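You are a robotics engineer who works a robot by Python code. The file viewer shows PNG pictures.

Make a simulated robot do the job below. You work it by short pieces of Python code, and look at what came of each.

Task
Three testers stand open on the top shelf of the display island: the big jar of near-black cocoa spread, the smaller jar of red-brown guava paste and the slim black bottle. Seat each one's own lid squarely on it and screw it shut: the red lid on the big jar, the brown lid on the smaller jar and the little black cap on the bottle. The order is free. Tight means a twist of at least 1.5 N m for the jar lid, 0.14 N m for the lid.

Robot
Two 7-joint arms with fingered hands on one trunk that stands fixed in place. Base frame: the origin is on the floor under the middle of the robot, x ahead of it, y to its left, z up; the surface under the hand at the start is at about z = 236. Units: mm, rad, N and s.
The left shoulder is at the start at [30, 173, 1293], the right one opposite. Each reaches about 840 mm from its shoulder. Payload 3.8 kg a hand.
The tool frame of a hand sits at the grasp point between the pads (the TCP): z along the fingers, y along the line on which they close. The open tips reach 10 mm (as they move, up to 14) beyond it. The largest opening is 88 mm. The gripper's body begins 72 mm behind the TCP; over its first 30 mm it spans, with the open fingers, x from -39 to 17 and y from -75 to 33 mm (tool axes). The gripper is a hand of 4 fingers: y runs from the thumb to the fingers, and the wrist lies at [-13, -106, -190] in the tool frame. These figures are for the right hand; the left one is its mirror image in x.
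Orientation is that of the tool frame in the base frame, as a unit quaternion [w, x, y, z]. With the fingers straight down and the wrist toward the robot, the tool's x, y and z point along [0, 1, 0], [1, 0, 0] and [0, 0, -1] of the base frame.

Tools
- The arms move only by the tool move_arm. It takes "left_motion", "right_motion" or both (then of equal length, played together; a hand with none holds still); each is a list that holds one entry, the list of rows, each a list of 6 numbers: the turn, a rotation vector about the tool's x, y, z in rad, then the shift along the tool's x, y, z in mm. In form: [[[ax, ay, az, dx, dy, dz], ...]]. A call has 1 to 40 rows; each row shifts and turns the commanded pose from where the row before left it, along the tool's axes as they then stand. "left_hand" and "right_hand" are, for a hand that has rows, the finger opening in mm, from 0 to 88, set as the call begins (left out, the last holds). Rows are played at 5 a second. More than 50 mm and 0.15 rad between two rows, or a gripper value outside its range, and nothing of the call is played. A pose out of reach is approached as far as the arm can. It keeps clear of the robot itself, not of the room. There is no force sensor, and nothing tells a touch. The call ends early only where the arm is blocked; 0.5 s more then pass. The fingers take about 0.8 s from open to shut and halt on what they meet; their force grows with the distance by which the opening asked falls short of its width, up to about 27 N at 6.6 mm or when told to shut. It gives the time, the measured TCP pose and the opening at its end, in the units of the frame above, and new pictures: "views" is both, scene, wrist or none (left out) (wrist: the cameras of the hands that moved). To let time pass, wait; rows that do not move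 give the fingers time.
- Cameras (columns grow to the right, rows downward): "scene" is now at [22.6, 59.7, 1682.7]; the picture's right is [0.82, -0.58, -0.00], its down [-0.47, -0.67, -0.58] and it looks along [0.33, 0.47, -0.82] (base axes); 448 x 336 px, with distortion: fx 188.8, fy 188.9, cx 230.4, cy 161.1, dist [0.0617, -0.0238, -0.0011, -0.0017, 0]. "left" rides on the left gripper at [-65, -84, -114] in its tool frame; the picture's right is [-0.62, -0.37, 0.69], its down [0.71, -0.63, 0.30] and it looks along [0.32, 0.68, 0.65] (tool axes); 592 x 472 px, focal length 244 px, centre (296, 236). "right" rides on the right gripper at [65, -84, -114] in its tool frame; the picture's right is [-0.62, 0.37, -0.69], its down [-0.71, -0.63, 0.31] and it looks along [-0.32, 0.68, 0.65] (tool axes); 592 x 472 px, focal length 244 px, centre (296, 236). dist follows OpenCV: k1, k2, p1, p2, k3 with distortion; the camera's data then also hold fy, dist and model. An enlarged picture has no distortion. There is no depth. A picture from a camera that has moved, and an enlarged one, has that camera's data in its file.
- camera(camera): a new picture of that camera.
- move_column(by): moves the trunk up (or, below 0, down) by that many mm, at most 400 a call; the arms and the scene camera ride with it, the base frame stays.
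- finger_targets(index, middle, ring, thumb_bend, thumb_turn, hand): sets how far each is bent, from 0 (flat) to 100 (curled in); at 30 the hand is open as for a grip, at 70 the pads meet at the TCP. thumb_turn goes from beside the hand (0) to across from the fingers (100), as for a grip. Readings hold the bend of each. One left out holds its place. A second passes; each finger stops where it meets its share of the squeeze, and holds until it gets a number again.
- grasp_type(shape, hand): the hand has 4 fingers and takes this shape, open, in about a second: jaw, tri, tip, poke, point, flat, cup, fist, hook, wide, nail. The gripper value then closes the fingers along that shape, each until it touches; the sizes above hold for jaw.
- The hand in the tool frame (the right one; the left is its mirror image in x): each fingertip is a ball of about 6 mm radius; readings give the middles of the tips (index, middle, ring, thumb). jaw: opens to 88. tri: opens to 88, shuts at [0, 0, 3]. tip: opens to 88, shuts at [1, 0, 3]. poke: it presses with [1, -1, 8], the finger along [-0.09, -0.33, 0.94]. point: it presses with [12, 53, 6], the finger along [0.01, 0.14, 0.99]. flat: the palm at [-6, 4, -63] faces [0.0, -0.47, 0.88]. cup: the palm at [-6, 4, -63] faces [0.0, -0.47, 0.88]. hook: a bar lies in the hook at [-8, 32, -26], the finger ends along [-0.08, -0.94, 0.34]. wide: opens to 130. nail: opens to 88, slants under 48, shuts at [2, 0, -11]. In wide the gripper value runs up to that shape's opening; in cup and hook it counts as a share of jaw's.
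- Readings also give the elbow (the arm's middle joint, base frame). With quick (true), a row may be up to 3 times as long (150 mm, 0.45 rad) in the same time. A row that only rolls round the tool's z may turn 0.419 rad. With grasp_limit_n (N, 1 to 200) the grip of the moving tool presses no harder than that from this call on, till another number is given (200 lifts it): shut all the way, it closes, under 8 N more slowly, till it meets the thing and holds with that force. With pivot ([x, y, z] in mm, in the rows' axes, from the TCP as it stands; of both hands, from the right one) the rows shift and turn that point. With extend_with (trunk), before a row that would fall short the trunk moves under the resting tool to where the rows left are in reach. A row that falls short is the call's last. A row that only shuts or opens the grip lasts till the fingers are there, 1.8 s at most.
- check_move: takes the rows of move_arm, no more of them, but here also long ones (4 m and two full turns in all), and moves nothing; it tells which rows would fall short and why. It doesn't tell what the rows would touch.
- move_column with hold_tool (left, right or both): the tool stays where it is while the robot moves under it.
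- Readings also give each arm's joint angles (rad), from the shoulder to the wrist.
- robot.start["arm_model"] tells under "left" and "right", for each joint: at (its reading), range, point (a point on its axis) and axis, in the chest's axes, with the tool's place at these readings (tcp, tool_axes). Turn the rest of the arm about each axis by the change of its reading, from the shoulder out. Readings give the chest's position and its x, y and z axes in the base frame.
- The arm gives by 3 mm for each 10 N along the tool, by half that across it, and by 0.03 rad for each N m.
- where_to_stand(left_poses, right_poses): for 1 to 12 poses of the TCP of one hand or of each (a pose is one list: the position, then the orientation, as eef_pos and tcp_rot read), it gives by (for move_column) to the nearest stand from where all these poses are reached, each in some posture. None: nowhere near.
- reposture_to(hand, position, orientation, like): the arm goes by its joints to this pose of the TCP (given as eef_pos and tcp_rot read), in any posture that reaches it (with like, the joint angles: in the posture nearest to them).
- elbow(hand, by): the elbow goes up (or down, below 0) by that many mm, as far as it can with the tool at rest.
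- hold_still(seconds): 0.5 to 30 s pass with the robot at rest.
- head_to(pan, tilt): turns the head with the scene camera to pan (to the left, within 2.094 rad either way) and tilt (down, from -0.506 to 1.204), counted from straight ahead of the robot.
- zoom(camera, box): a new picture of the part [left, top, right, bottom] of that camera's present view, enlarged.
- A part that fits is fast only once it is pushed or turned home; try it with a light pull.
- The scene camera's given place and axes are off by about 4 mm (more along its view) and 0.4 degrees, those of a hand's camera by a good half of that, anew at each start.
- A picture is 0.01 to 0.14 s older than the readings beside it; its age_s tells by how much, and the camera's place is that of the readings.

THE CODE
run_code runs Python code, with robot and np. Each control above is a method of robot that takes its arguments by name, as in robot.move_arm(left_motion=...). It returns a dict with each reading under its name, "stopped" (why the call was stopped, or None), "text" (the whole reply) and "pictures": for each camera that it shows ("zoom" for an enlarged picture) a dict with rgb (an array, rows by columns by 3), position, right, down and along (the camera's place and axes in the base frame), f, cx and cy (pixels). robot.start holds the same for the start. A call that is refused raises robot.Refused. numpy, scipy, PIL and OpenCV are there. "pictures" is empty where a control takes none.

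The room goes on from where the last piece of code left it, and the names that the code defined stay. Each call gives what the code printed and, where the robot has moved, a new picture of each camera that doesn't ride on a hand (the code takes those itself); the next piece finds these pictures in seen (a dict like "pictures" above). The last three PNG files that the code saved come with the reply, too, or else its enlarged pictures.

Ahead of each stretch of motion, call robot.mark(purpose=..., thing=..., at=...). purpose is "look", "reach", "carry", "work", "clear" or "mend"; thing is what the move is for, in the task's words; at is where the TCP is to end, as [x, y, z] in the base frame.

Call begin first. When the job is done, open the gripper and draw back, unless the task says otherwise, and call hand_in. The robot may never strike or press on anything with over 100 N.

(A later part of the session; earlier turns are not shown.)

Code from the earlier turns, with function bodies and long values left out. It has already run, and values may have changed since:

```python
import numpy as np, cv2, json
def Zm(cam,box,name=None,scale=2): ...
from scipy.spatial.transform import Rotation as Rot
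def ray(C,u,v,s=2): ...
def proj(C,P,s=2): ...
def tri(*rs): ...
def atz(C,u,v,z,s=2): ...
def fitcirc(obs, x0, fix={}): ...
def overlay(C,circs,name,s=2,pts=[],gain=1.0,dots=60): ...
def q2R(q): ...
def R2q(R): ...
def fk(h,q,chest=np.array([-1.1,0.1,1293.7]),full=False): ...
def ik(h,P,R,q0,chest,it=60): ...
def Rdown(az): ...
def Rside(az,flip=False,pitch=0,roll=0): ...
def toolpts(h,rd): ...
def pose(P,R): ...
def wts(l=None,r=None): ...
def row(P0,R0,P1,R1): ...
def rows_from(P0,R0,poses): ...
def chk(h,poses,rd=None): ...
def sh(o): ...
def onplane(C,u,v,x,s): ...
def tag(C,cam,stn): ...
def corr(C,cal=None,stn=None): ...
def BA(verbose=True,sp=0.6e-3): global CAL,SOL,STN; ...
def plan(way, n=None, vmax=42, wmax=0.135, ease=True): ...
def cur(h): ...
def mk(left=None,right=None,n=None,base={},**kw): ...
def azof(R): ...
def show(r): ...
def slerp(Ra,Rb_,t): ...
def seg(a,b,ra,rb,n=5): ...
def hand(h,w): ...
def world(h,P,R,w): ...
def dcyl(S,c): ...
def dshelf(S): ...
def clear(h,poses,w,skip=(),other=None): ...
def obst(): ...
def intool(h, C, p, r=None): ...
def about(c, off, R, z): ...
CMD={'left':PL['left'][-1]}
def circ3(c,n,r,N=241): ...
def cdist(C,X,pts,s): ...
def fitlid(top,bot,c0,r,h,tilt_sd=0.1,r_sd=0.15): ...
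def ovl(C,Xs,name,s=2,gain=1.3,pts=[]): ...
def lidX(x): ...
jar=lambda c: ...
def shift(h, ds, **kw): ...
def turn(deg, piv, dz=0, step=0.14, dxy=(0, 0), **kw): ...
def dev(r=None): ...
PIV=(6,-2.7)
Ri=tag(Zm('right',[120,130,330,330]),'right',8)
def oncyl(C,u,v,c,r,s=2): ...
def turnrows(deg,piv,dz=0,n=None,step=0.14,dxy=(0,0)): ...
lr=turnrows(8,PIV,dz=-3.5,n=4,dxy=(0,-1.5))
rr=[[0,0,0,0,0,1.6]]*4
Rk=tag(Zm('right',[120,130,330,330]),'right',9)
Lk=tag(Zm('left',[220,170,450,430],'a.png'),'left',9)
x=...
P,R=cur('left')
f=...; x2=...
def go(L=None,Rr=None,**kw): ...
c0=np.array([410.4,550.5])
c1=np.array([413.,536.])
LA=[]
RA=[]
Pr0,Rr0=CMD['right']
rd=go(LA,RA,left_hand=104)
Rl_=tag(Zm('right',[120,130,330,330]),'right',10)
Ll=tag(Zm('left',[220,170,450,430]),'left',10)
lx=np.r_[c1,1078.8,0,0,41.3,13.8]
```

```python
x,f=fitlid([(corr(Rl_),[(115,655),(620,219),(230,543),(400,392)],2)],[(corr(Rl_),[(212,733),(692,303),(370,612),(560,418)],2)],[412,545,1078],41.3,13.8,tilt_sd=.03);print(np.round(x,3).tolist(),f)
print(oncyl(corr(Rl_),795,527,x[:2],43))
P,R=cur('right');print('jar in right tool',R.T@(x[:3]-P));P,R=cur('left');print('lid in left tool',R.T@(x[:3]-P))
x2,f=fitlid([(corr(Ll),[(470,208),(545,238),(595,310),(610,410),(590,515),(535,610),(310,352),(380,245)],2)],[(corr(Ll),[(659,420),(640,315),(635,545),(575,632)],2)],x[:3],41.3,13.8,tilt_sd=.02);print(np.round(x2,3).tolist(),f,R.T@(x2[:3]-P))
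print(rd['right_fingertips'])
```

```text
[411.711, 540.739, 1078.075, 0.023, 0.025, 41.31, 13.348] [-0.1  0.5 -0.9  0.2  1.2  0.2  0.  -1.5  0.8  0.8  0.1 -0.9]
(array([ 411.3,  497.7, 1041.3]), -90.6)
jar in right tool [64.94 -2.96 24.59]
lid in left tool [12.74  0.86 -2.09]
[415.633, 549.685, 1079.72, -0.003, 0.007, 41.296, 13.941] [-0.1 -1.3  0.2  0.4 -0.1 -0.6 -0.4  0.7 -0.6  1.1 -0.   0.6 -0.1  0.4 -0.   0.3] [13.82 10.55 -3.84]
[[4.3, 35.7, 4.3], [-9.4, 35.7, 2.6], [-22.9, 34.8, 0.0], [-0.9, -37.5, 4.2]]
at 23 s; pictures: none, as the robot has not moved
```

```python
c1=np.array([414.8,547.8])
Pr0,Rr0=CMD['right'];Pt=np.array([c1[0]+0.5,c1[1]-2.5,Pr0[2]])
RA=[(Pr0+(Pt-Pr0)*t,Rr0) for t in (0.03,.3,.7,1)]
Pl0=CMD['left'][0];Pe=about(c1,(4.5,-0.5),Rdown(94),1074.5)+[-.7,-1.2,0]
LA=[(Pl0+(Pe-Pl0)*t,Rdown(a)) for t,a in ((.3,68.5),(.6,77),(.85,85.5),(1,94))]
print(sh(robot.check_move(right_motion=[rows_from(*CMD['right'],RA)])))
robot.mark(purpose='mend',thing='big jar',at=Pt.tolist())
rd=go(LA,RA,right_hand=124);show(rd);dev()
Rm=tag(Zm('right',[120,130,360,400]),'right',11);Lm=tag(Zm('left',[220,170,500,430]),'left',11)
lx=np.r_[c1,1078.8,0,0,41.3,13.8]
ovl(corr(Lm),lidX(lx),'a.png');ovl(corr(Rm),lidX(lx),'b.png')
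```

```text
['every row is in reach']
t 24.1 stopped None chest [1.1, 0.9, 1163.2]
left [ 418.4  548.2 1077.4] yaz 94.1 z [0.002, -0.006, -1.0] w 105.8 bend [25.0, 25.0, 24.0, 0.0, 100.0] q [0.724, 0.405, 0.278, 1.616, -1.246, 1.044, 1.803] elb [156.4, 362.5, 1395.0]
right [ 413.6  546.3 1013. ] yaz 0.0 z [0.0, 1.0, 0.01] w 123.6 bend [16.0, 18.0, 16.0, 0.0, 100.0] q [-1.068, 1.946, -0.257, 0.424, 0.391, -0.51, 1.325] elb [176.5, 110.0, 1106.2]
["left joints allow a turn about the tool's z of: [0.873, -1.396]", "right joints allow a turn about the tool's z of: [1.047, 0.0]"]
left meas-cmd [-0.15  0.79  2.9 ] rot(mrad) [-5.93 -2.21  2.23] | fk-cmd [1.42 1.33 2.77] [-4.41 -1.99  2.25]
right meas-ref [-1.7   1.   -0.56] rot(mrad) [ 1.    1.01 -1.  ]
at 24 s; pictures: scene, a.png, b.png
```

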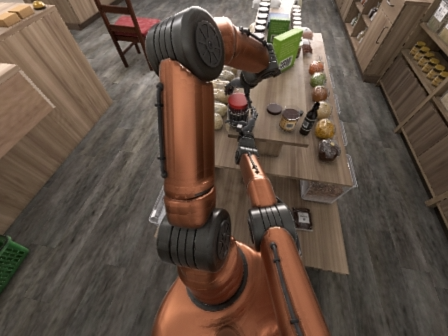

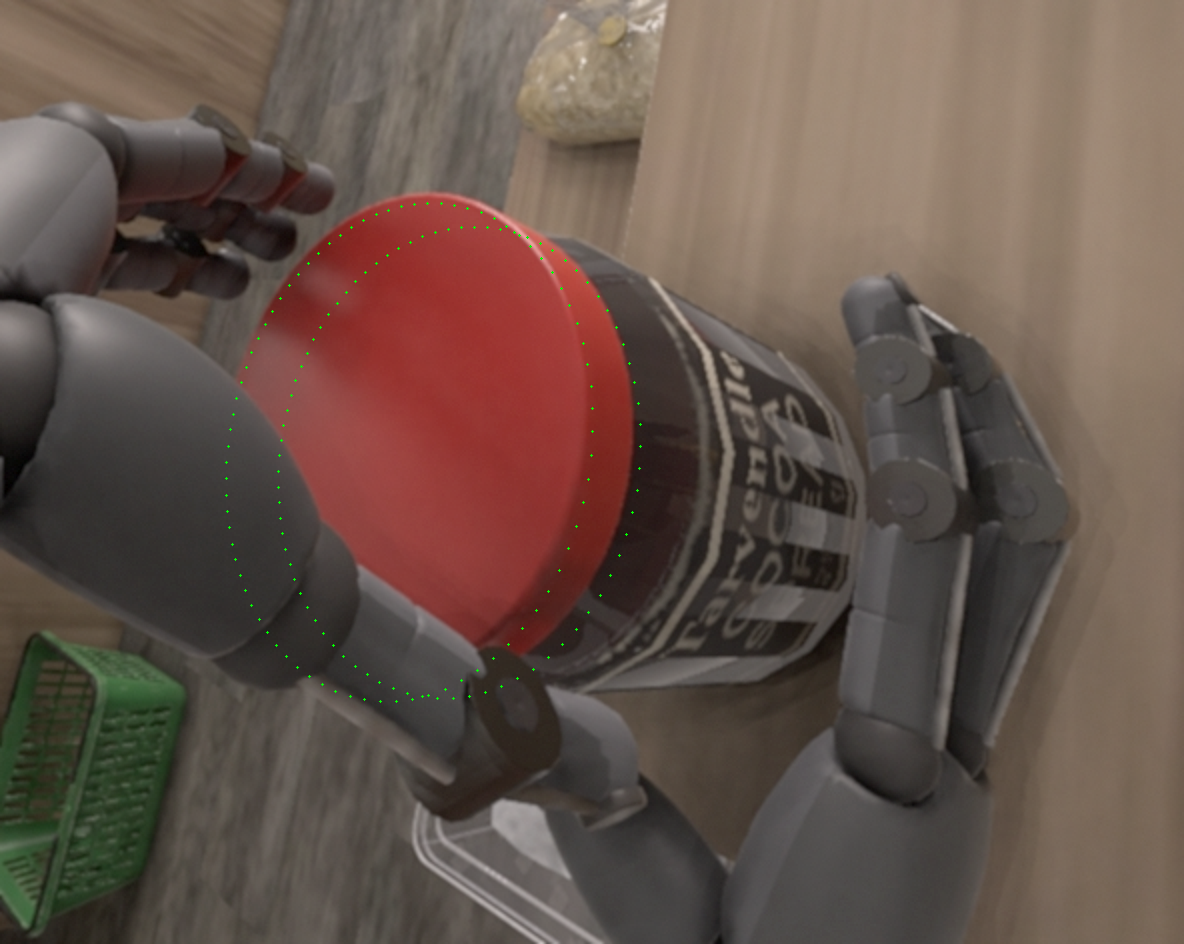

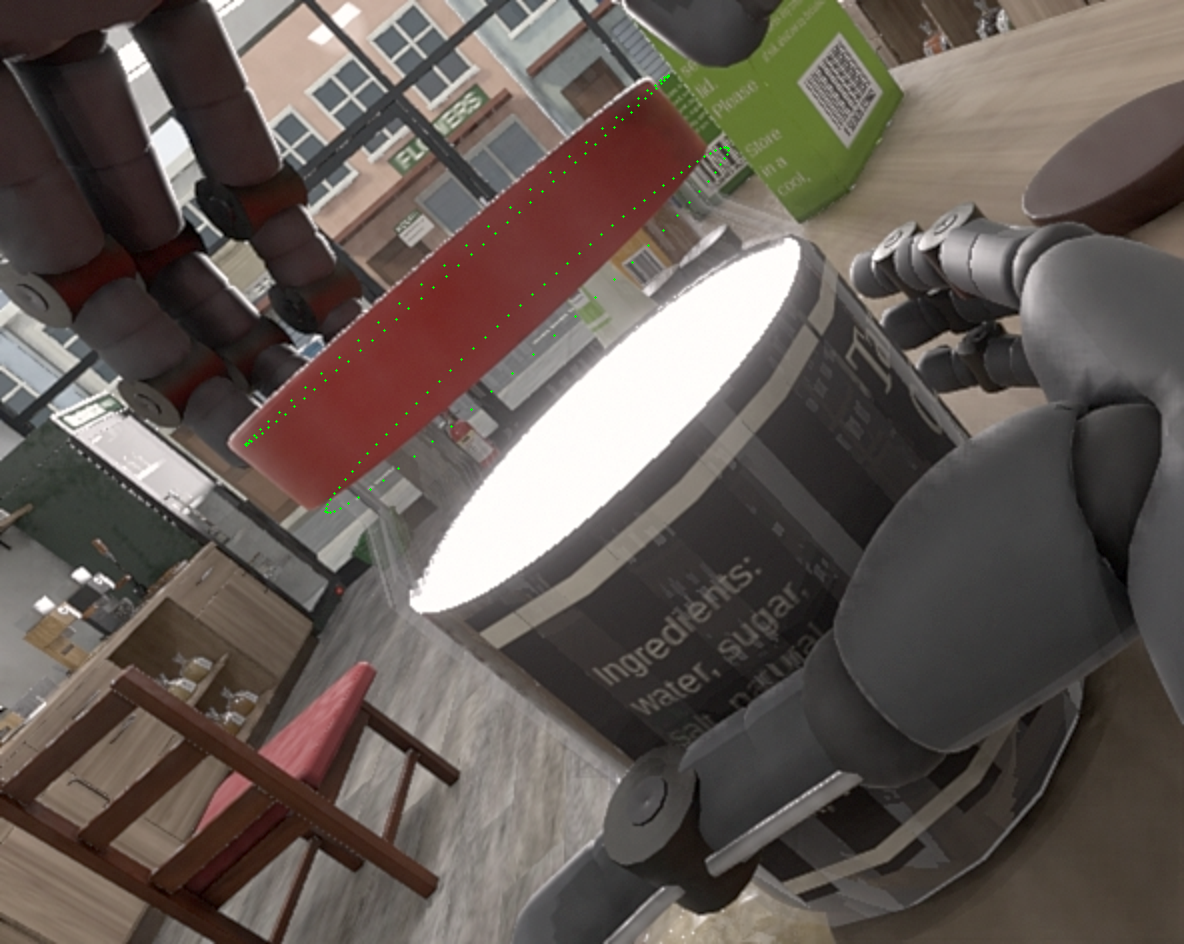

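```python
robot.mark(purpose='reach',thing='red lid and big jar',at=[418,550,1074.5])
Pl,Rl=CMD['left'];Pr,Rr=CMD['right']
LA=[(Pl+[-.8,1.8,-2.6],Rl)]*3;RA=[(Pr+[-.5,1,0],Rr)]*3
rd=go(LA,RA,left_hand=0,right_hand=0,grasp_limit_n=200);show(rd);dev();print(rd['left_fingertips'],rd['right_fingertips'])
rd0=rd
Rn=tag(Zm('right',[120,130,360,400]),'right',12);Ln=tag(Zm('left',[220,170,500,430]),'left',12)
c1=np.array([413.3,549.8]);lx=np.r_[c1,1078.8,0,0,41.3,13.8]
ovl(corr(Ln),lidX(lx),'a.png');ovl(corr(Rn),lidX(lx),'b.png')
```

```text
t 25.2 stopped None chest [1.2, 0.7, 1163.2]
left [ 418.9  550.4 1073. ] yaz 94.0 z [0.002, -0.002, -1.0] w 85.9 bend [31.0, 34.0, 36.0, 34.0, 97.0] q [0.728, 0.408, 0.274, 1.616, -1.251, 1.035, 1.801] elb [152.4, 361.4, 1394.4]
right [ 413.7  546.4 1013.5] yaz 0.0 z [0.0, 1.0, 0.01] w 100.6 bend [29.0, 28.0, 29.0, 0.0, 100.0] q [-1.068, 1.948, -0.257, 0.419, 0.391, -0.508, 1.321] elb [176.5, 110.0, 1106.2]
["left joints allow a turn about the tool's z of: [0.873, -1.396]", "right joints allow a turn about the tool's z of: [1.047, 0.0]"]
left meas-cmd [1.15 1.19 1.1 ] rot(mrad) [-1.93 -2.07  0.23] | fk-cmd [1.47 2.05 3.13] [-2.73 -1.19 -1.13]
right meas-ref [-1.1   0.1  -0.06] rot(mrad) [ 1.    1.01 -1.  ]
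[[-5.5, 49.5, 2.9], [9.5, 45.0, 3.2], [23.7, 42.6, -0.3], [0.0, -48.6, 1.7]] [[5.0, 53.0, -0.4], [-9.1, 53.1, 1.7], [-22.7, 52.0, -1.0], [0.0, -58.4, -3.2]]
at 25 s; pictures: scene, a.png, b.png
```

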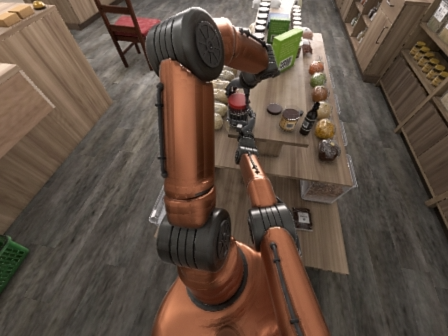

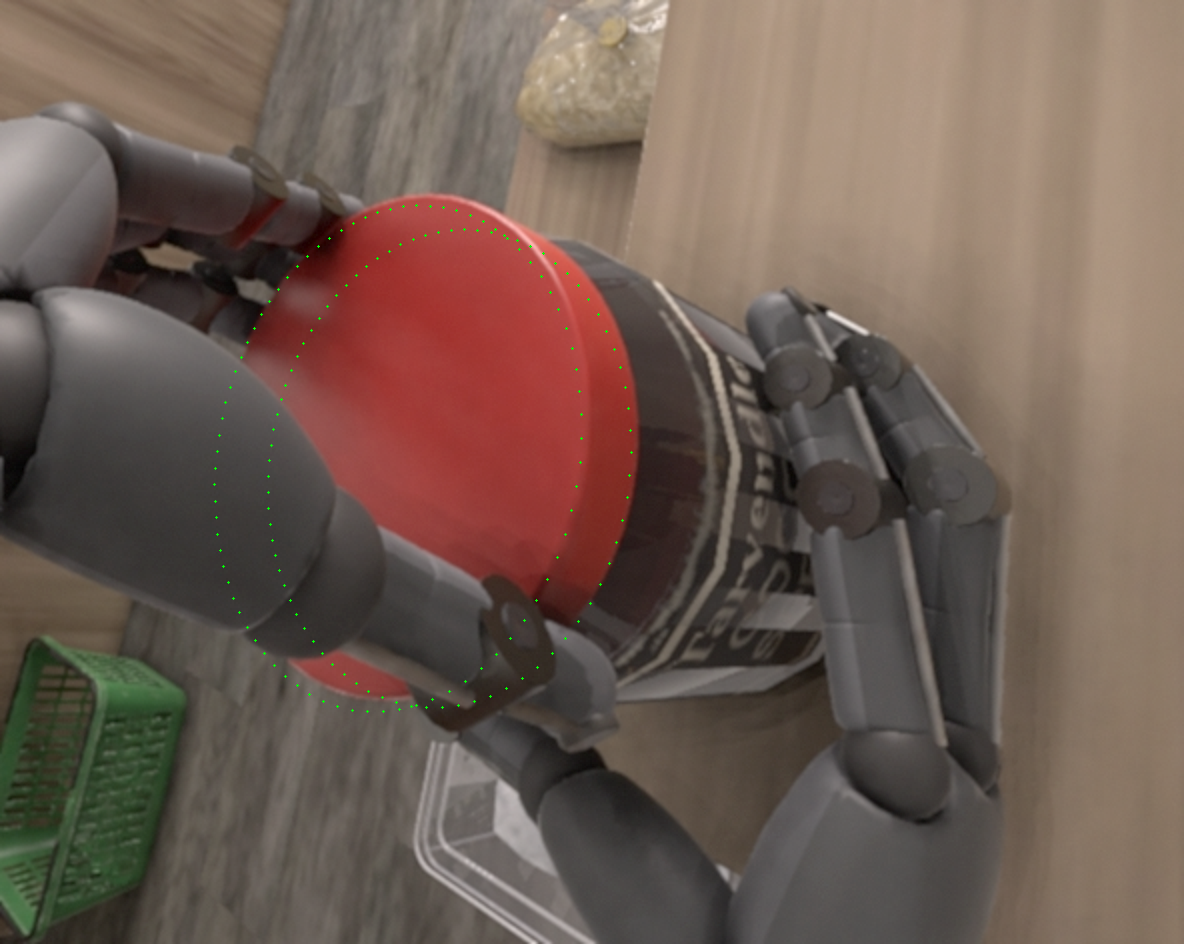

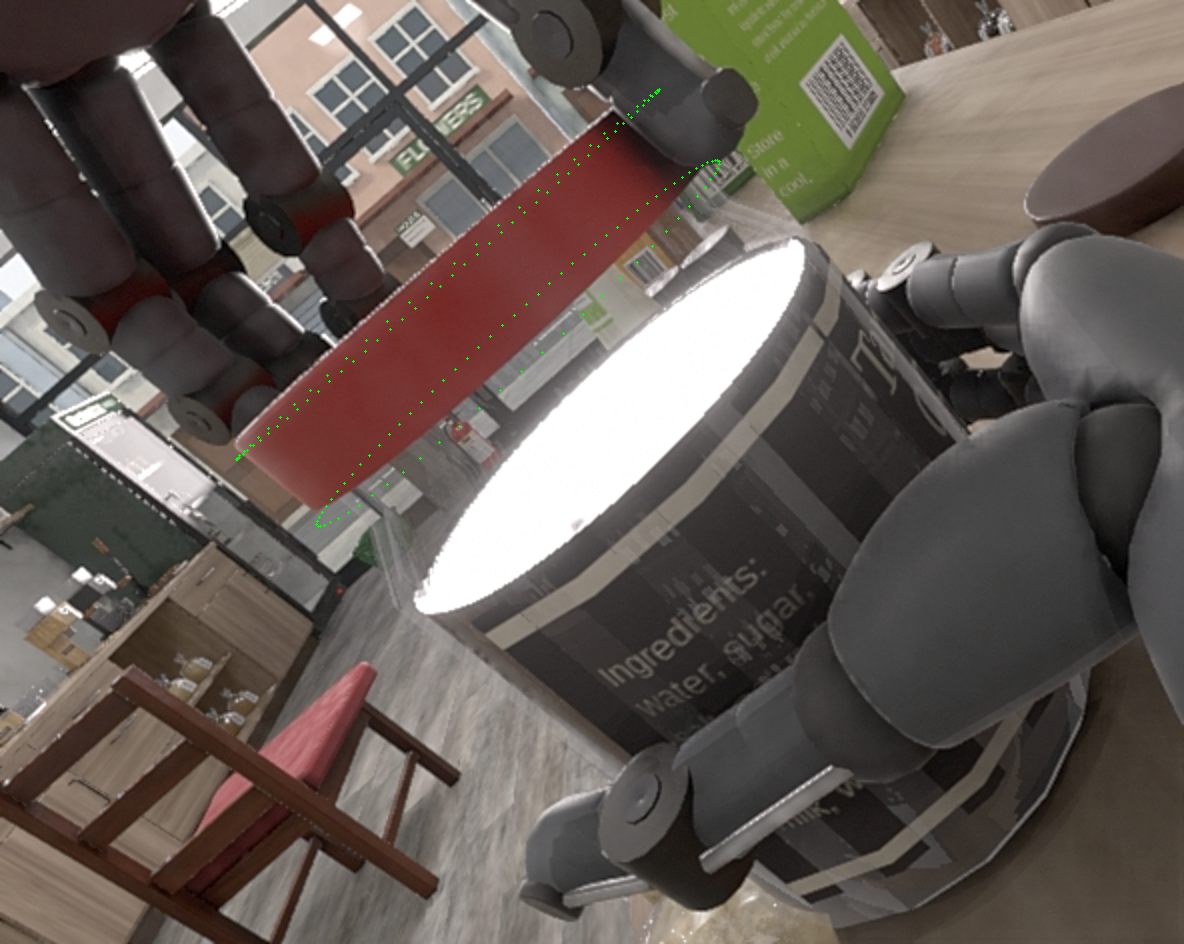

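```python
rd=robot.hold_still(seconds=0.8);show(rd);dev();print(rd['left_fingertips'],rd['right_fingertips'])
rd0=rd
Rn=tag(Zm('right',[120,130,360,420]),'right',12);Ln=tag(Zm('left',[220,170,500,430]),'left',12)
ovl(corr(Ln),lidX(lx),'a.png');ovl(corr(Rn),lidX(lx),'b.png')
Sn=tag(Zm('scene',[212,88,282,148],'c.png'),'scene',12)
```

```text
t 26.4 stopped None chest [2.2, 0.1, 1161.8]
left [ 418.4  550.5 1074.4] yaz 94.0 z [0.0, -0.01, -1.0] w 77.1 bend [36.0, 36.0, 39.0, 34.0, 97.0] q [0.731, 0.408, 0.276, 1.611, -1.241, 1.037, 1.789] elb [152.4, 361.4, 1394.4]
right [ 417.2  546.  1012.1] yaz -0.1 z [0.002, 1.0, 0.012] w 86.6 bend [33.0, 34.0, 35.0, 36.0, 97.0] q [-1.061, 1.96, -0.258, 0.391, 0.394, -0.496, 1.314] elb [175.8, 110.2, 1102.1]
left meas-cmd [0.65 1.29 2.5 ] rot(mrad) [-10.    -0.35   0.23] | fk-cmd [1.96 1.53 2.09] [-9.46  1.4  -1.06]
right meas-ref [ 2.4  -0.3  -1.46] rot(mrad) [ 3.    1.02 -3.  ]
[[-5.3, 43.2, 4.0], [9.9, 43.6, 3.1], [24.9, 40.6, 0.9], [-1.1, -45.8, 1.6]] [[4.8, 45.2, 3.7], [-8.9, 45.3, 4.4], [-22.9, 45.3, 0.8], [-0.9, -50.8, 0.8]]
at 26 s; pictures: scene, a.png, b.png, c.png
```

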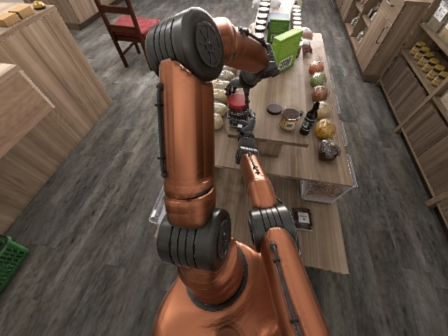

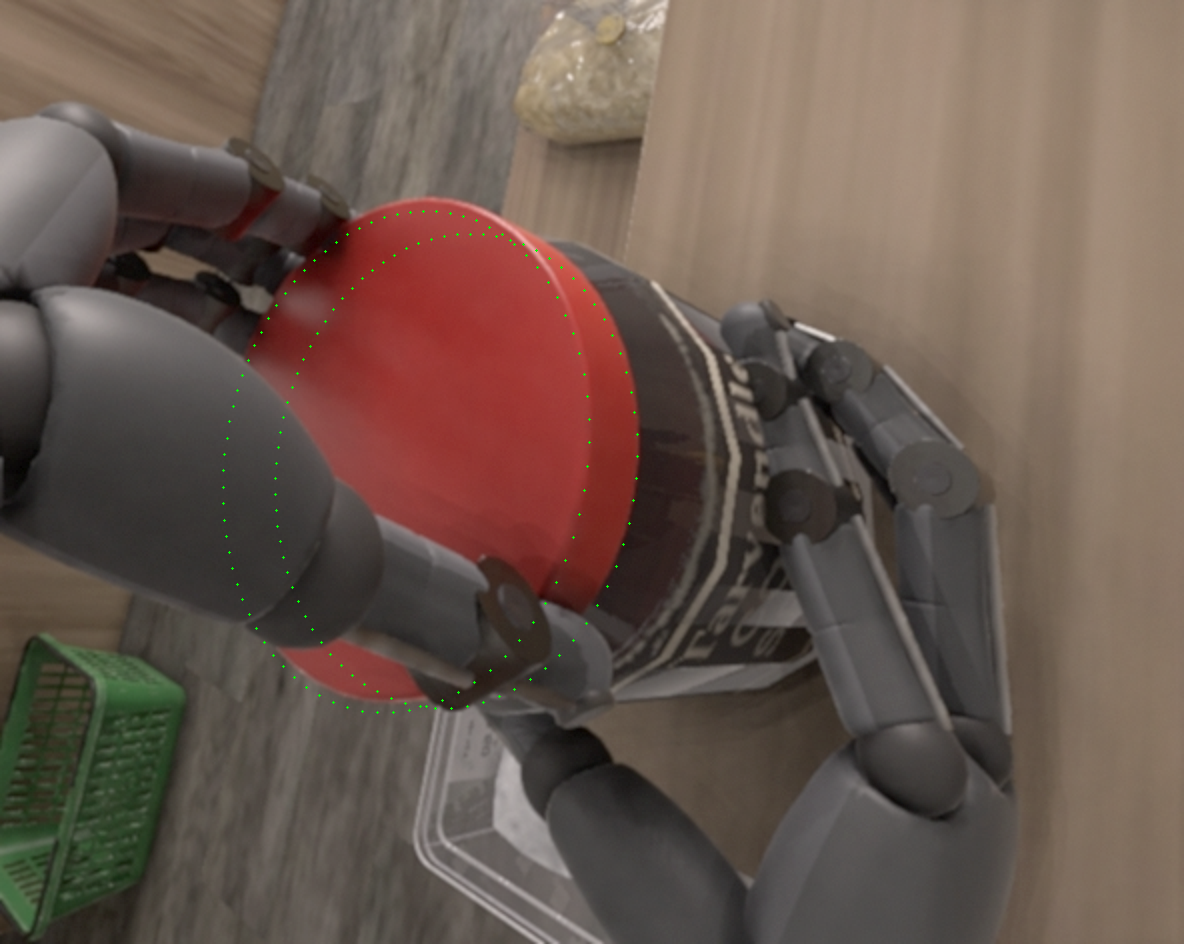

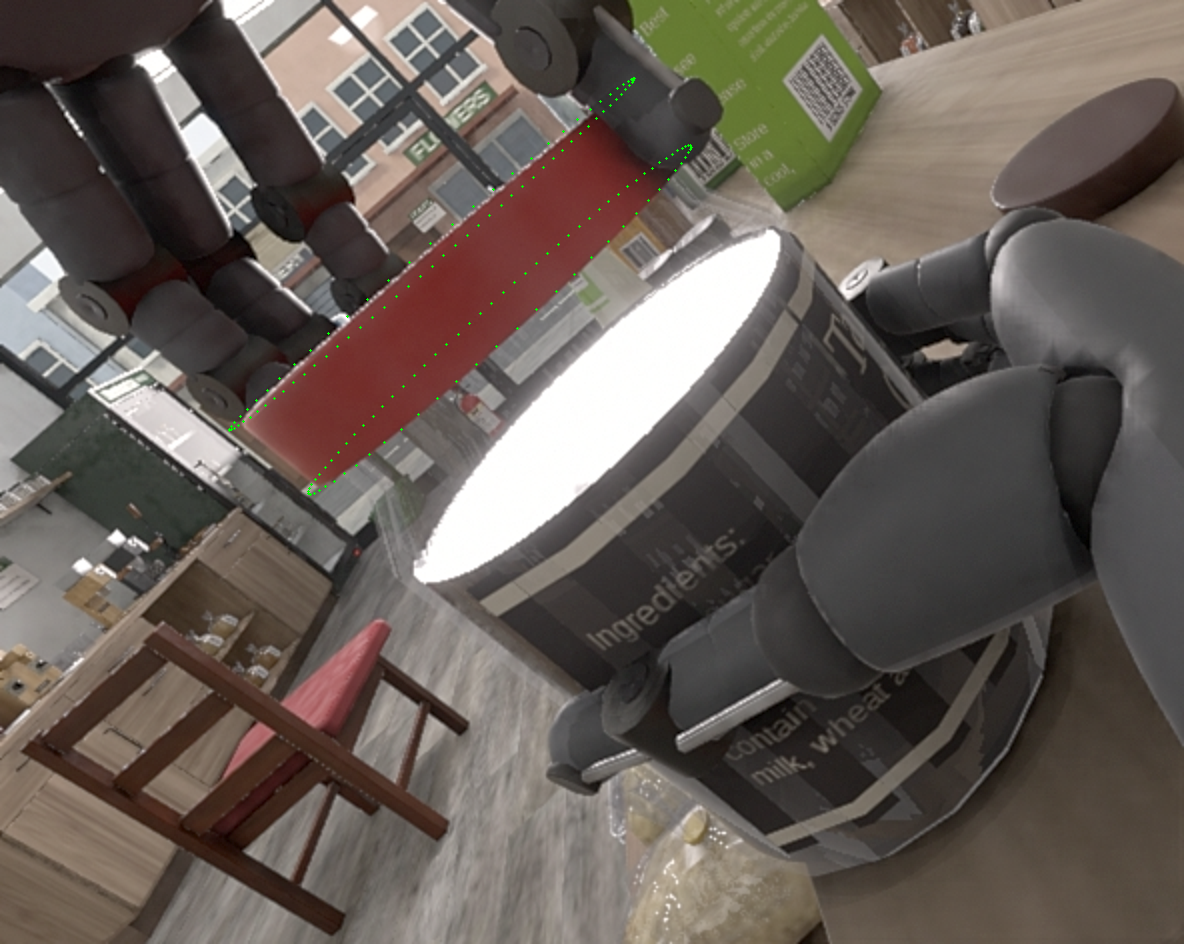

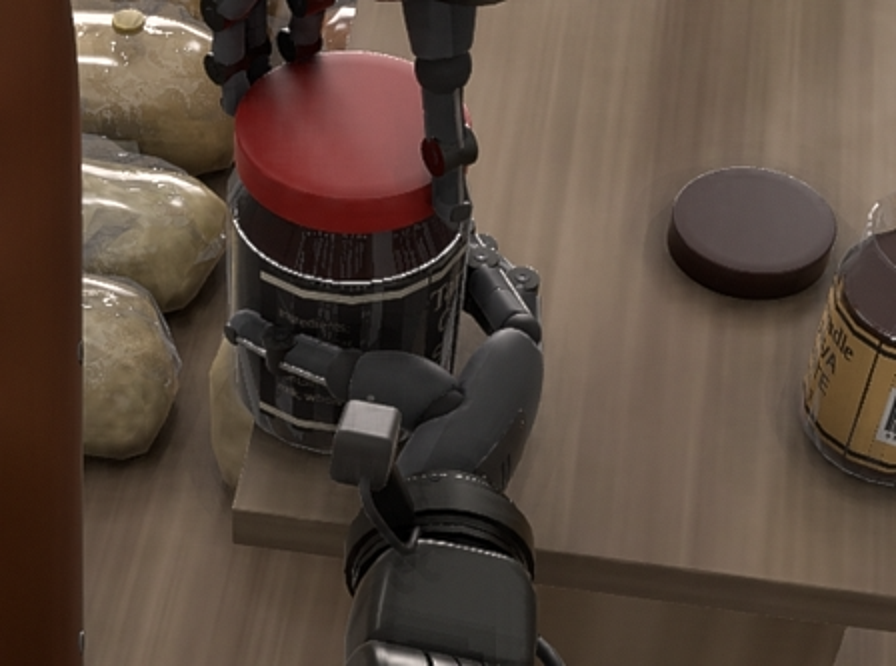

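```python
def torq(r0,r1):
    for h in ('left','right'):
        pass
robot.mark(purpose='work',thing='red lid',at=[418,550,1072])
CMD['right']=(CMD['right'][0],CMD['right'][1])
PIV=(4.5,-0.5)
lr=turnrows(16,PIV,dz=-3.0,n=5)
rd=robot.move_arm(left_motion=[lr]);show(rd);dev();print(rd['left_fingertips'],rd['right_fingertips'])
Ro=tag(Zm('right',[120,130,360,420]),'right',13);Lo=tag(Zm('left',[220,170,500,430]),'left',13)
ovl(corr(Lo),lidX(lx),'a.png');ovl(corr(Ro),lidX(lx),'b.png')
```

```text
t 27.9 stopped None chest [-0.1, -1.0, 1162.7]
left [ 418.3  550.1 1074.4] yaz 80.0 z [-0.003, -0.012, -1.0] w 76.0 bend [36.0, 36.0, 40.0, 34.0, 94.0] q [0.787, 0.349, 0.284, 1.696, -1.278, 0.843, 1.618] elb [137.0, 358.9, 1404.8]
right [ 418.3  542.6 1013. ] yaz -1.3 z [0.022, 1.0, 0.008] w 79.1 bend [32.0, 34.0, 34.0, 39.0, 98.0] q [-1.068, 1.948, -0.25, 0.422, 0.433, -0.52, 1.278] elb [177.5, 111.0, 1105.9]
["left joints allow a turn about the tool's z of: [0.698, -1.745]"]
left meas-cmd [0.49 2.15 5.5 ] rot(mrad) [-11.73   3.24  35.18] | fk-cmd [-0.22  1.89  5.55] [-9.63  1.37 34.08]
right meas-ref [ 3.5  -3.7  -0.56] rot(mrad) [ -1.01  -2.9  -23.01]
[[-4.1, 44.2, 3.0], [11.4, 42.7, 3.3], [23.7, 39.6, -0.1], [-6.7, -44.5, 2.9]] [[4.3, 45.7, 3.2], [-9.4, 45.3, 2.9], [-23.2, 45.8, 0.8], [0.5, -48.2, 0.7]]
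at 28 s; pictures: scene, a.png, b.png
```

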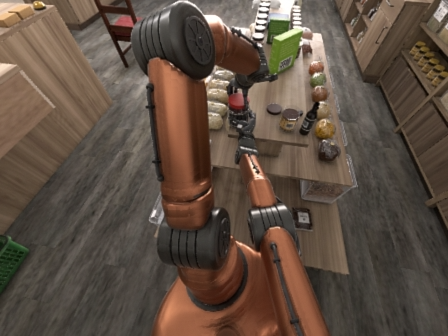

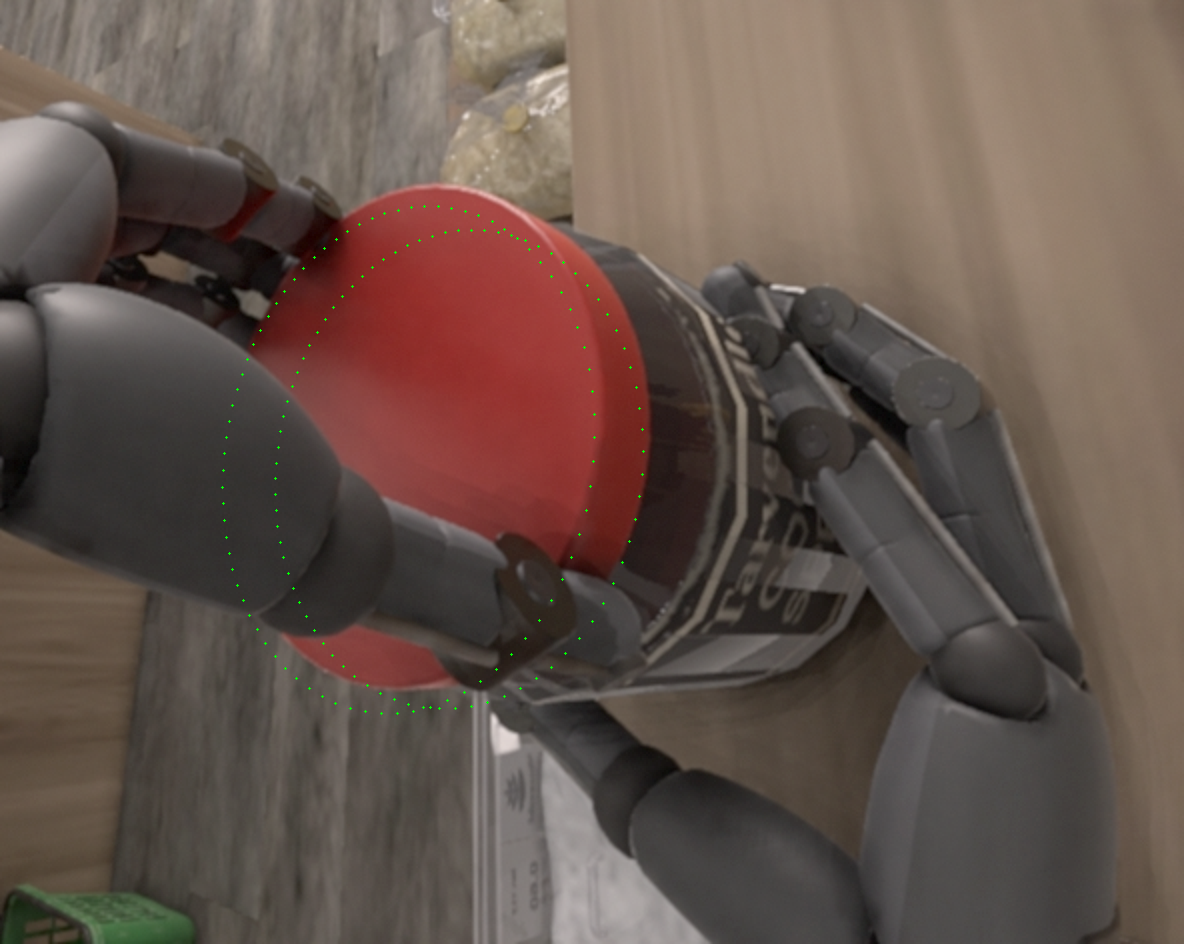

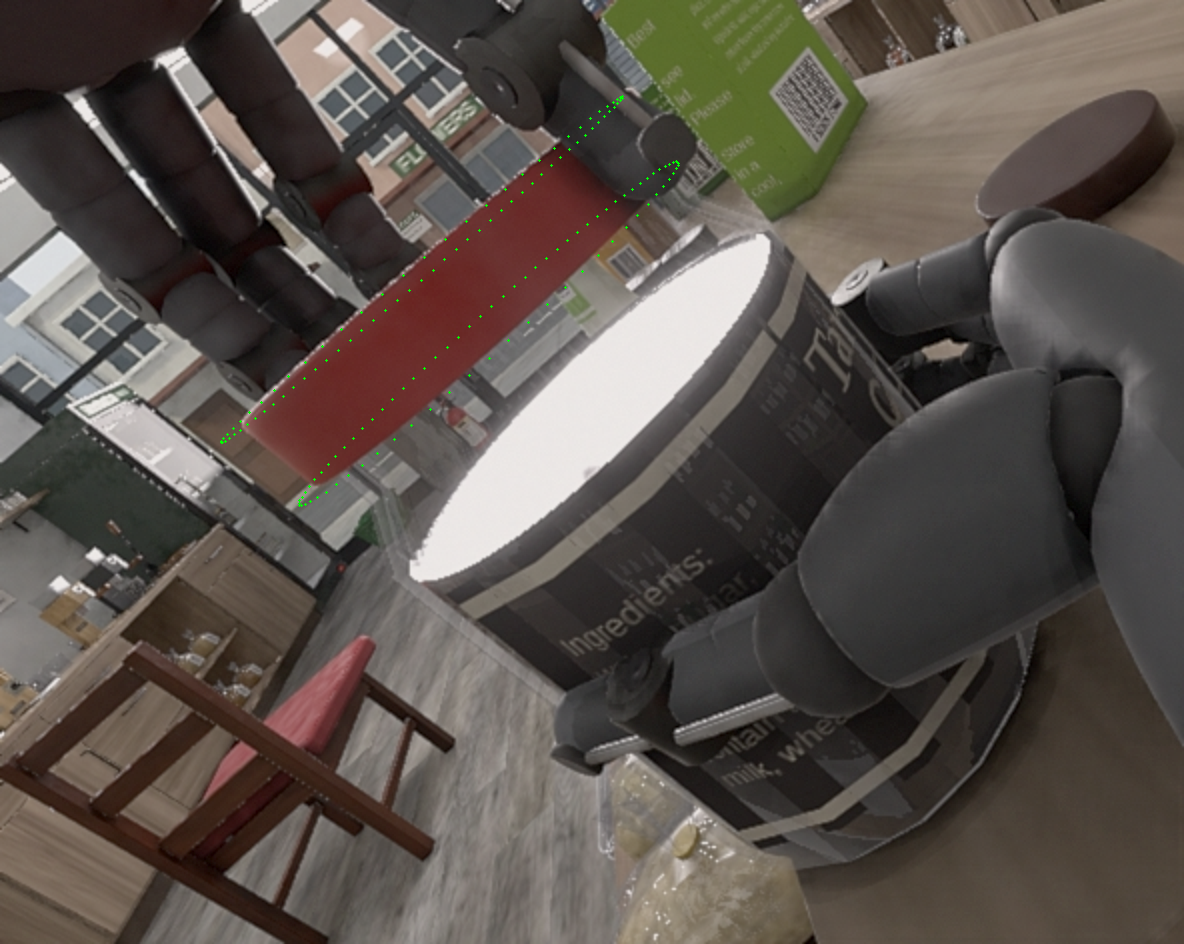

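```python
lr=turnrows(10,PIV,dz=-3.0,n=4,dxy=(0,-1.0))
Pr,Rr=CMD['right'];RA=[(Pr+np.array([0,3.,0])*t,Rr) for t in (.25,.5,.75,1)]
rr=rows_from(Pr,Rr,RA);CMD['right']=RA[-1]
rd=robot.move_arm(left_motion=[lr],right_motion=[rr]);show(rd);dev();print(rd['left_fingertips'],rd['right_fingertips'])
Rp=tag(Zm('right',[120,130,360,420]),'right',14);Lp=tag(Zm('left',[220,170,500,430]),'left',14)
ovl(corr(Lp),lidX(lx),'a.png');ovl(corr(Rp),lidX(lx),'b.png')
```

```text
t 29.2 stopped None chest [-1.4, -1.0, 1162.4]
left [ 413.7  551.8 1072.1] yaz 70.8 z [-0.001, 0.008, -1.0] w 77.3 bend [34.0, 35.0, 40.0, 34.0, 100.0] q [0.864, 0.318, 0.326, 1.754, -1.333, 0.717, 1.522] elb [119.9, 364.2, 1408.5]
right [ 418.4  544.1 1011.9] yaz -2.1 z [0.037, 0.999, 0.009] w 78.7 bend [32.0, 34.0, 34.0, 40.0, 98.0] q [-1.059, 1.981, -0.236, 0.353, 0.476, -0.496, 1.213] elb [174.2, 111.4, 1095.9]
["left joints allow a turn about the tool's z of: [0.524, -1.92]", "right joints allow a turn about the tool's z of: [0.873, 0.0]"]
left meas-cmd [-3.96  5.62  6.2 ] rot(mrad) [ 8.24  0.44 48.41] | fk-cmd [-4.21  5.38  5.66] [ 6.91  0.64 48.32]
right meas-ref [ 3.6  -5.2  -1.66] rot(mrad) [ -0.01  -3.83 -38.03]
[[-5.9, 46.1, 2.8], [9.2, 44.0, 2.8], [22.5, 39.2, 0.1], [11.1, -43.1, 2.0]] [[4.3, 45.7, 3.2], [-9.4, 45.3, 2.9], [-22.3, 45.9, -0.3], [0.6, -47.4, 1.9]]
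at 29 s; pictures: scene, a.png, b.png
```

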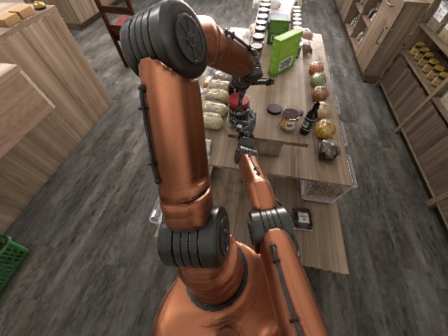

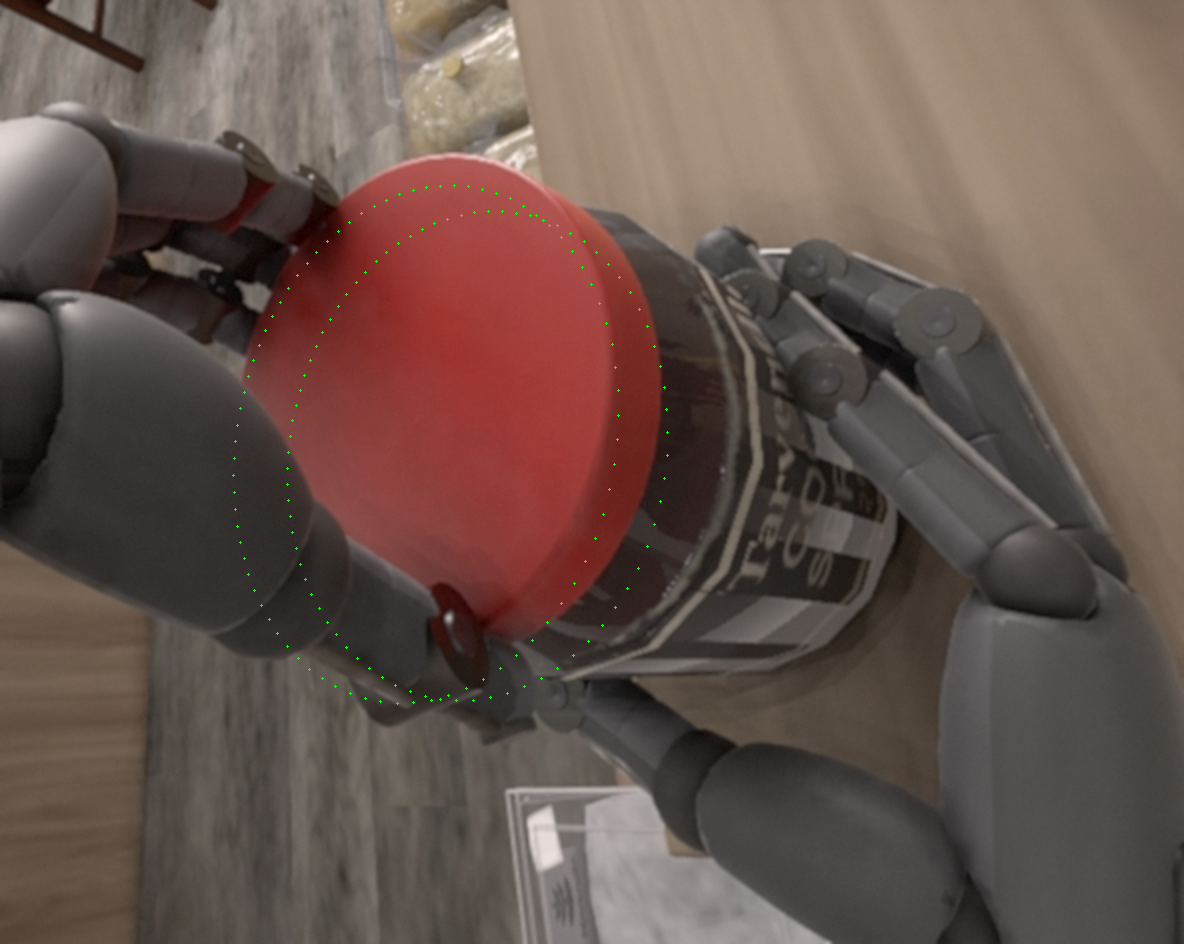

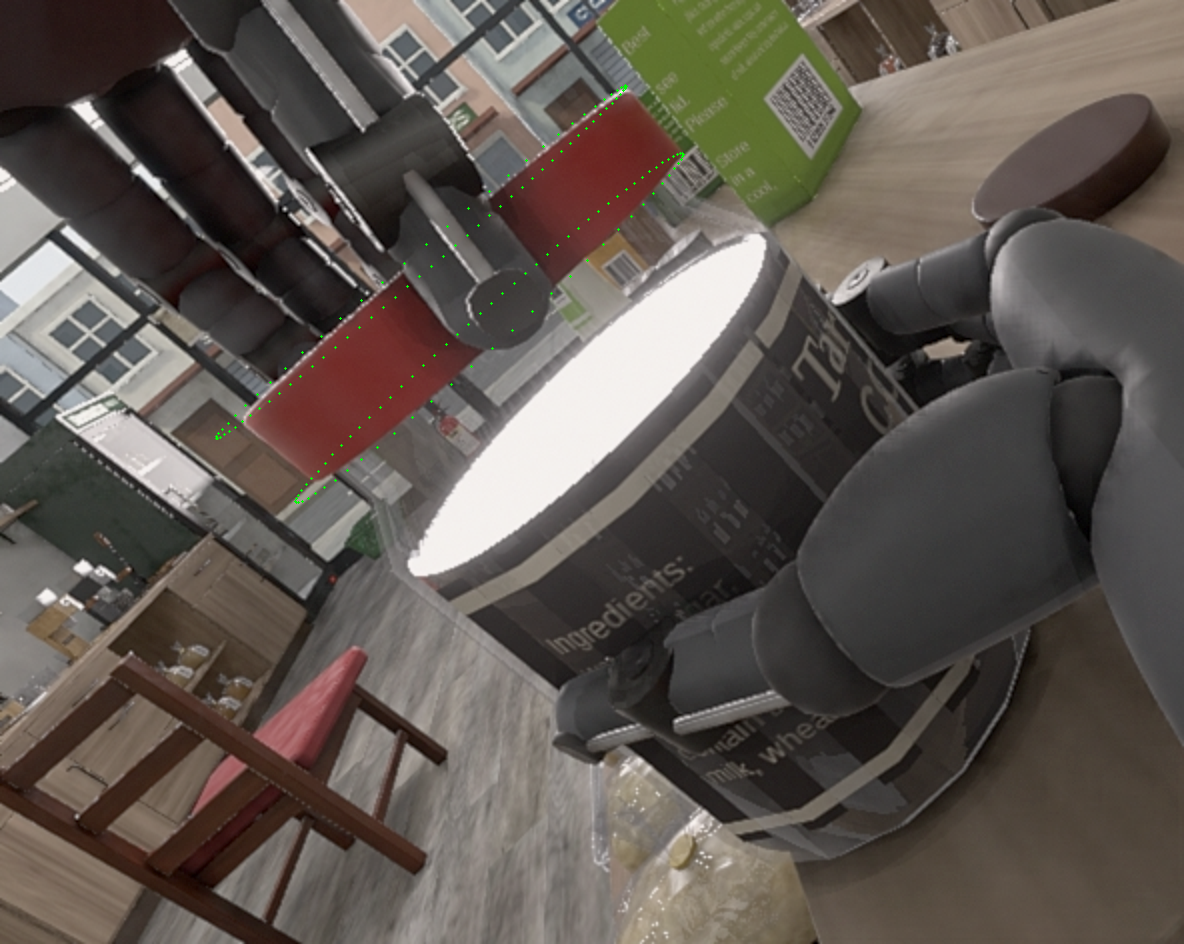

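```python
x2,f=fitlid([(corr(Lp),[(452,153),(540,190),(598,270),(612,380),(590,490),(520,595),(245,370),(335,207),(280,280)],2)],[(corr(Lp),[(661,380),(640,270),(630,525),(540,630)],2)],[416,552,1078.8],41.3,13.8,tilt_sd=.02);print(np.round(x2,3).tolist(),f)
P,R=cur('left');print('lid in left tool',R.T@(x2[:3]-P))
def lidside(C,ends_top,ends_bot,r=41.3):
    # centre of a level lid from the two side silhouettes seen nearly edge-on
    o=np.array(C['position']);a=[]
    for k in (0,1):
        ds=[ray(C,*e[k])[1] for e in (ends_top,ends_bot)];a.append(np.mean([np.arctan2(d[1],d[0]) for d in ds]))
    m=(a[0]+a[1])/2;D=r/np.sin(abs(a[0]-a[1])/2);c=o[:2]+D*np.array([np.cos(m),np.sin(m)])
    zs=[[o[2]+ray(C,*p)[1][2]/np.linalg.norm(ray(C,*p)[1][:2])*np.sqrt(D*D-r*r) for p in e] for e in (ends_top,ends_bot)]
    return c,np.round(zs,1),round(np.degrees(m),1)
c,zs,m=lidside(corr(Rp),[(243,420),(627,88)],[(312,478),(685,153)]);print(c,zs,m)
P,R=cur('right');print('jar in right tool',R.T@(np.r_[c,1012]-P))
print(oncyl(corr(Rp),762,343,c,43))
print(lidside(corr(Ri),[(124,637),(652,180)],[(222,720),(724,268)]),lidside(corr(Rl_),[(115,655),(620,219)],[(212,733),(692,303)]))
```

```text
[418.306, 553.694, 1078.728, -0.002, 0.002, 41.303, 13.71] [ 0.5 -2.1  0.2 -0.1  0.7 -0.3  0.3 -0.1 -0.4 -0.6  2.4 -0.5  0.3 -0.1  0.1  0.  -0.2]
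lid in left tool [-3.7   3.36 -6.62]
[418.99 554.02] [[1078.5 1078.6]
 [1065.5 1064.3]] 53.6
jar in right tool [0.01 0.23 9.94]
(array([ 415.7,  511.1, 1037.5]), -94.4)
(array([413.47, 546.54]), array([[1078.9, 1079.2],
       [1065.3, 1065.2]]), np.float64(56.2)) (array([414.83, 548.64]), array([[1079.3, 1079.3],
       [1065.4, 1064.8]]), np.float64(59.8))
at 29 s; pictures: none, as the robot has not moved
```

```python
robot.mark(purpose='mend',thing='red lid',at=[420,548,1097])
Pl,Rl=CMD['left'];Pr,Rr=CMD['right']
Pl1=np.array([412.8,545.0,1070.0]);Rl1=Rdown(73);Pr1=np.array([418.6,538.0,Pr[2]]);Rr1=Rot.from_euler('z',-1.2,degrees=True).as_matrix()@Rr
LA=[(Pl+(Pl1-Pl)*t,slerp(Rl,Rl1,t)) for t in (.5,1)];RA=[(Pr+(Pr1-Pr)*t,slerp(Rr,Rr1,t)) for t in (.5,1)]
rd=go(LA,RA);show(rd);dev()
c1=np.array([418.0,548.5])
Pe=about(c1,(2,0),Rdown(85),1096)+[-1.2,-1.2,0]
LA=[(Pl1+[1,.5,3],Rdown(75)),(Pl1+[4,1,16],Rdown(80)),(Pe,Rdown(85))]
rd=go(LA,left_hand=98);show(rd);dev();print(rd['left_fingertips'],rd['right_fingertips'])
Rq=tag(Zm('right',[120,130,360,420]),'right',15);Lq=tag(Zm('left',[220,170,500,430]),'left',15)
lx=np.r_[c1,1078.8,0,0,41.3,13.8]
ovl(corr(Lq),lidX(lx),'a.png');ovl(corr(Rq),lidX(lx),'b.png')
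```

```text
t 30.1 stopped None chest [-0.6, -0.1, 1162.3]
left [ 411.6  548.3 1073.4] yaz 73.4 z [-0.006, 0.003, -1.0] w 76.1 bend [35.0, 36.0, 42.0, 34.0, 100.0] q [0.843, 0.312, 0.321, 1.759, -1.323, 0.763, 1.564] elb [125.1, 360.3, 1409.4]
right [ 419.6  537.7 1012.3] yaz -1.5 z [0.027, 1.0, 0.005] w 79.9 bend [33.0, 34.0, 35.0, 40.0, 98.0] q [-1.08, 1.888, -0.255, 0.55, 0.382, -0.579, 1.34] elb [178.5, 112.2, 1127.7]
["left joints allow a turn about the tool's z of: [0.524, -1.745]", "right joints allow a turn about the tool's z of: [1.222, -0.175]"]
left meas-cmd [-1.2  3.3  3.4] rot(mrad) [2.86 5.64 7.82] | fk-cmd [-1.55  2.97  4.2 ] [ 4.4   5.33 11.87]
right meas-ref [ 1.   -0.3  -1.26] rot(mrad) [-4.06 -5.84 -7.09]
t 31.3 stopped None chest [-0.2, -0.4, 1162.3]
left [ 419.4  547.4 1096.7] yaz 85.2 z [-0.004, -0.002, -1.0] w 94.5 bend [28.0, 26.0, 26.0, 17.0, 99.0] q [0.771, 0.34, 0.323, 1.646, -1.239, 0.967, 1.642] elb [139.1, 357.3, 1403.6]
right [ 419.7  536.8 1013.5] yaz -1.3 z [0.022, 1.0, 0.008] w 79.9 bend [33.0, 34.0, 35.0, 40.0, 98.0] q [-1.079, 1.887, -0.257, 0.553, 0.374, -0.578, 1.351] elb [175.4, 112.6, 1127.2]
["left joints allow a turn about the tool's z of: [2.793, -1.396]"]
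left meas-cmd [0.61 0.27 0.7 ] rot(mrad) [-1.82  4.08  3.23] | fk-cmd [ 0.86 -0.64  1.93] [-2.9   2.91  1.13]
right meas-ref [ 1.1  -1.2  -0.06] rot(mrad) [-1.04 -2.89 -2.07]
[[-4.4, 50.7, 0.8], [8.6, 56.4, -0.3], [23.1, 56.4, -2.4], [-0.6, -54.8, -1.4]] [[5.1, 45.4, 3.9], [-9.3, 45.0, 4.1], [-23.1, 43.4, 0.8], [0.6, -47.4, 1.9]]
at 31 s; pictures: scene, a.png, b.png
```

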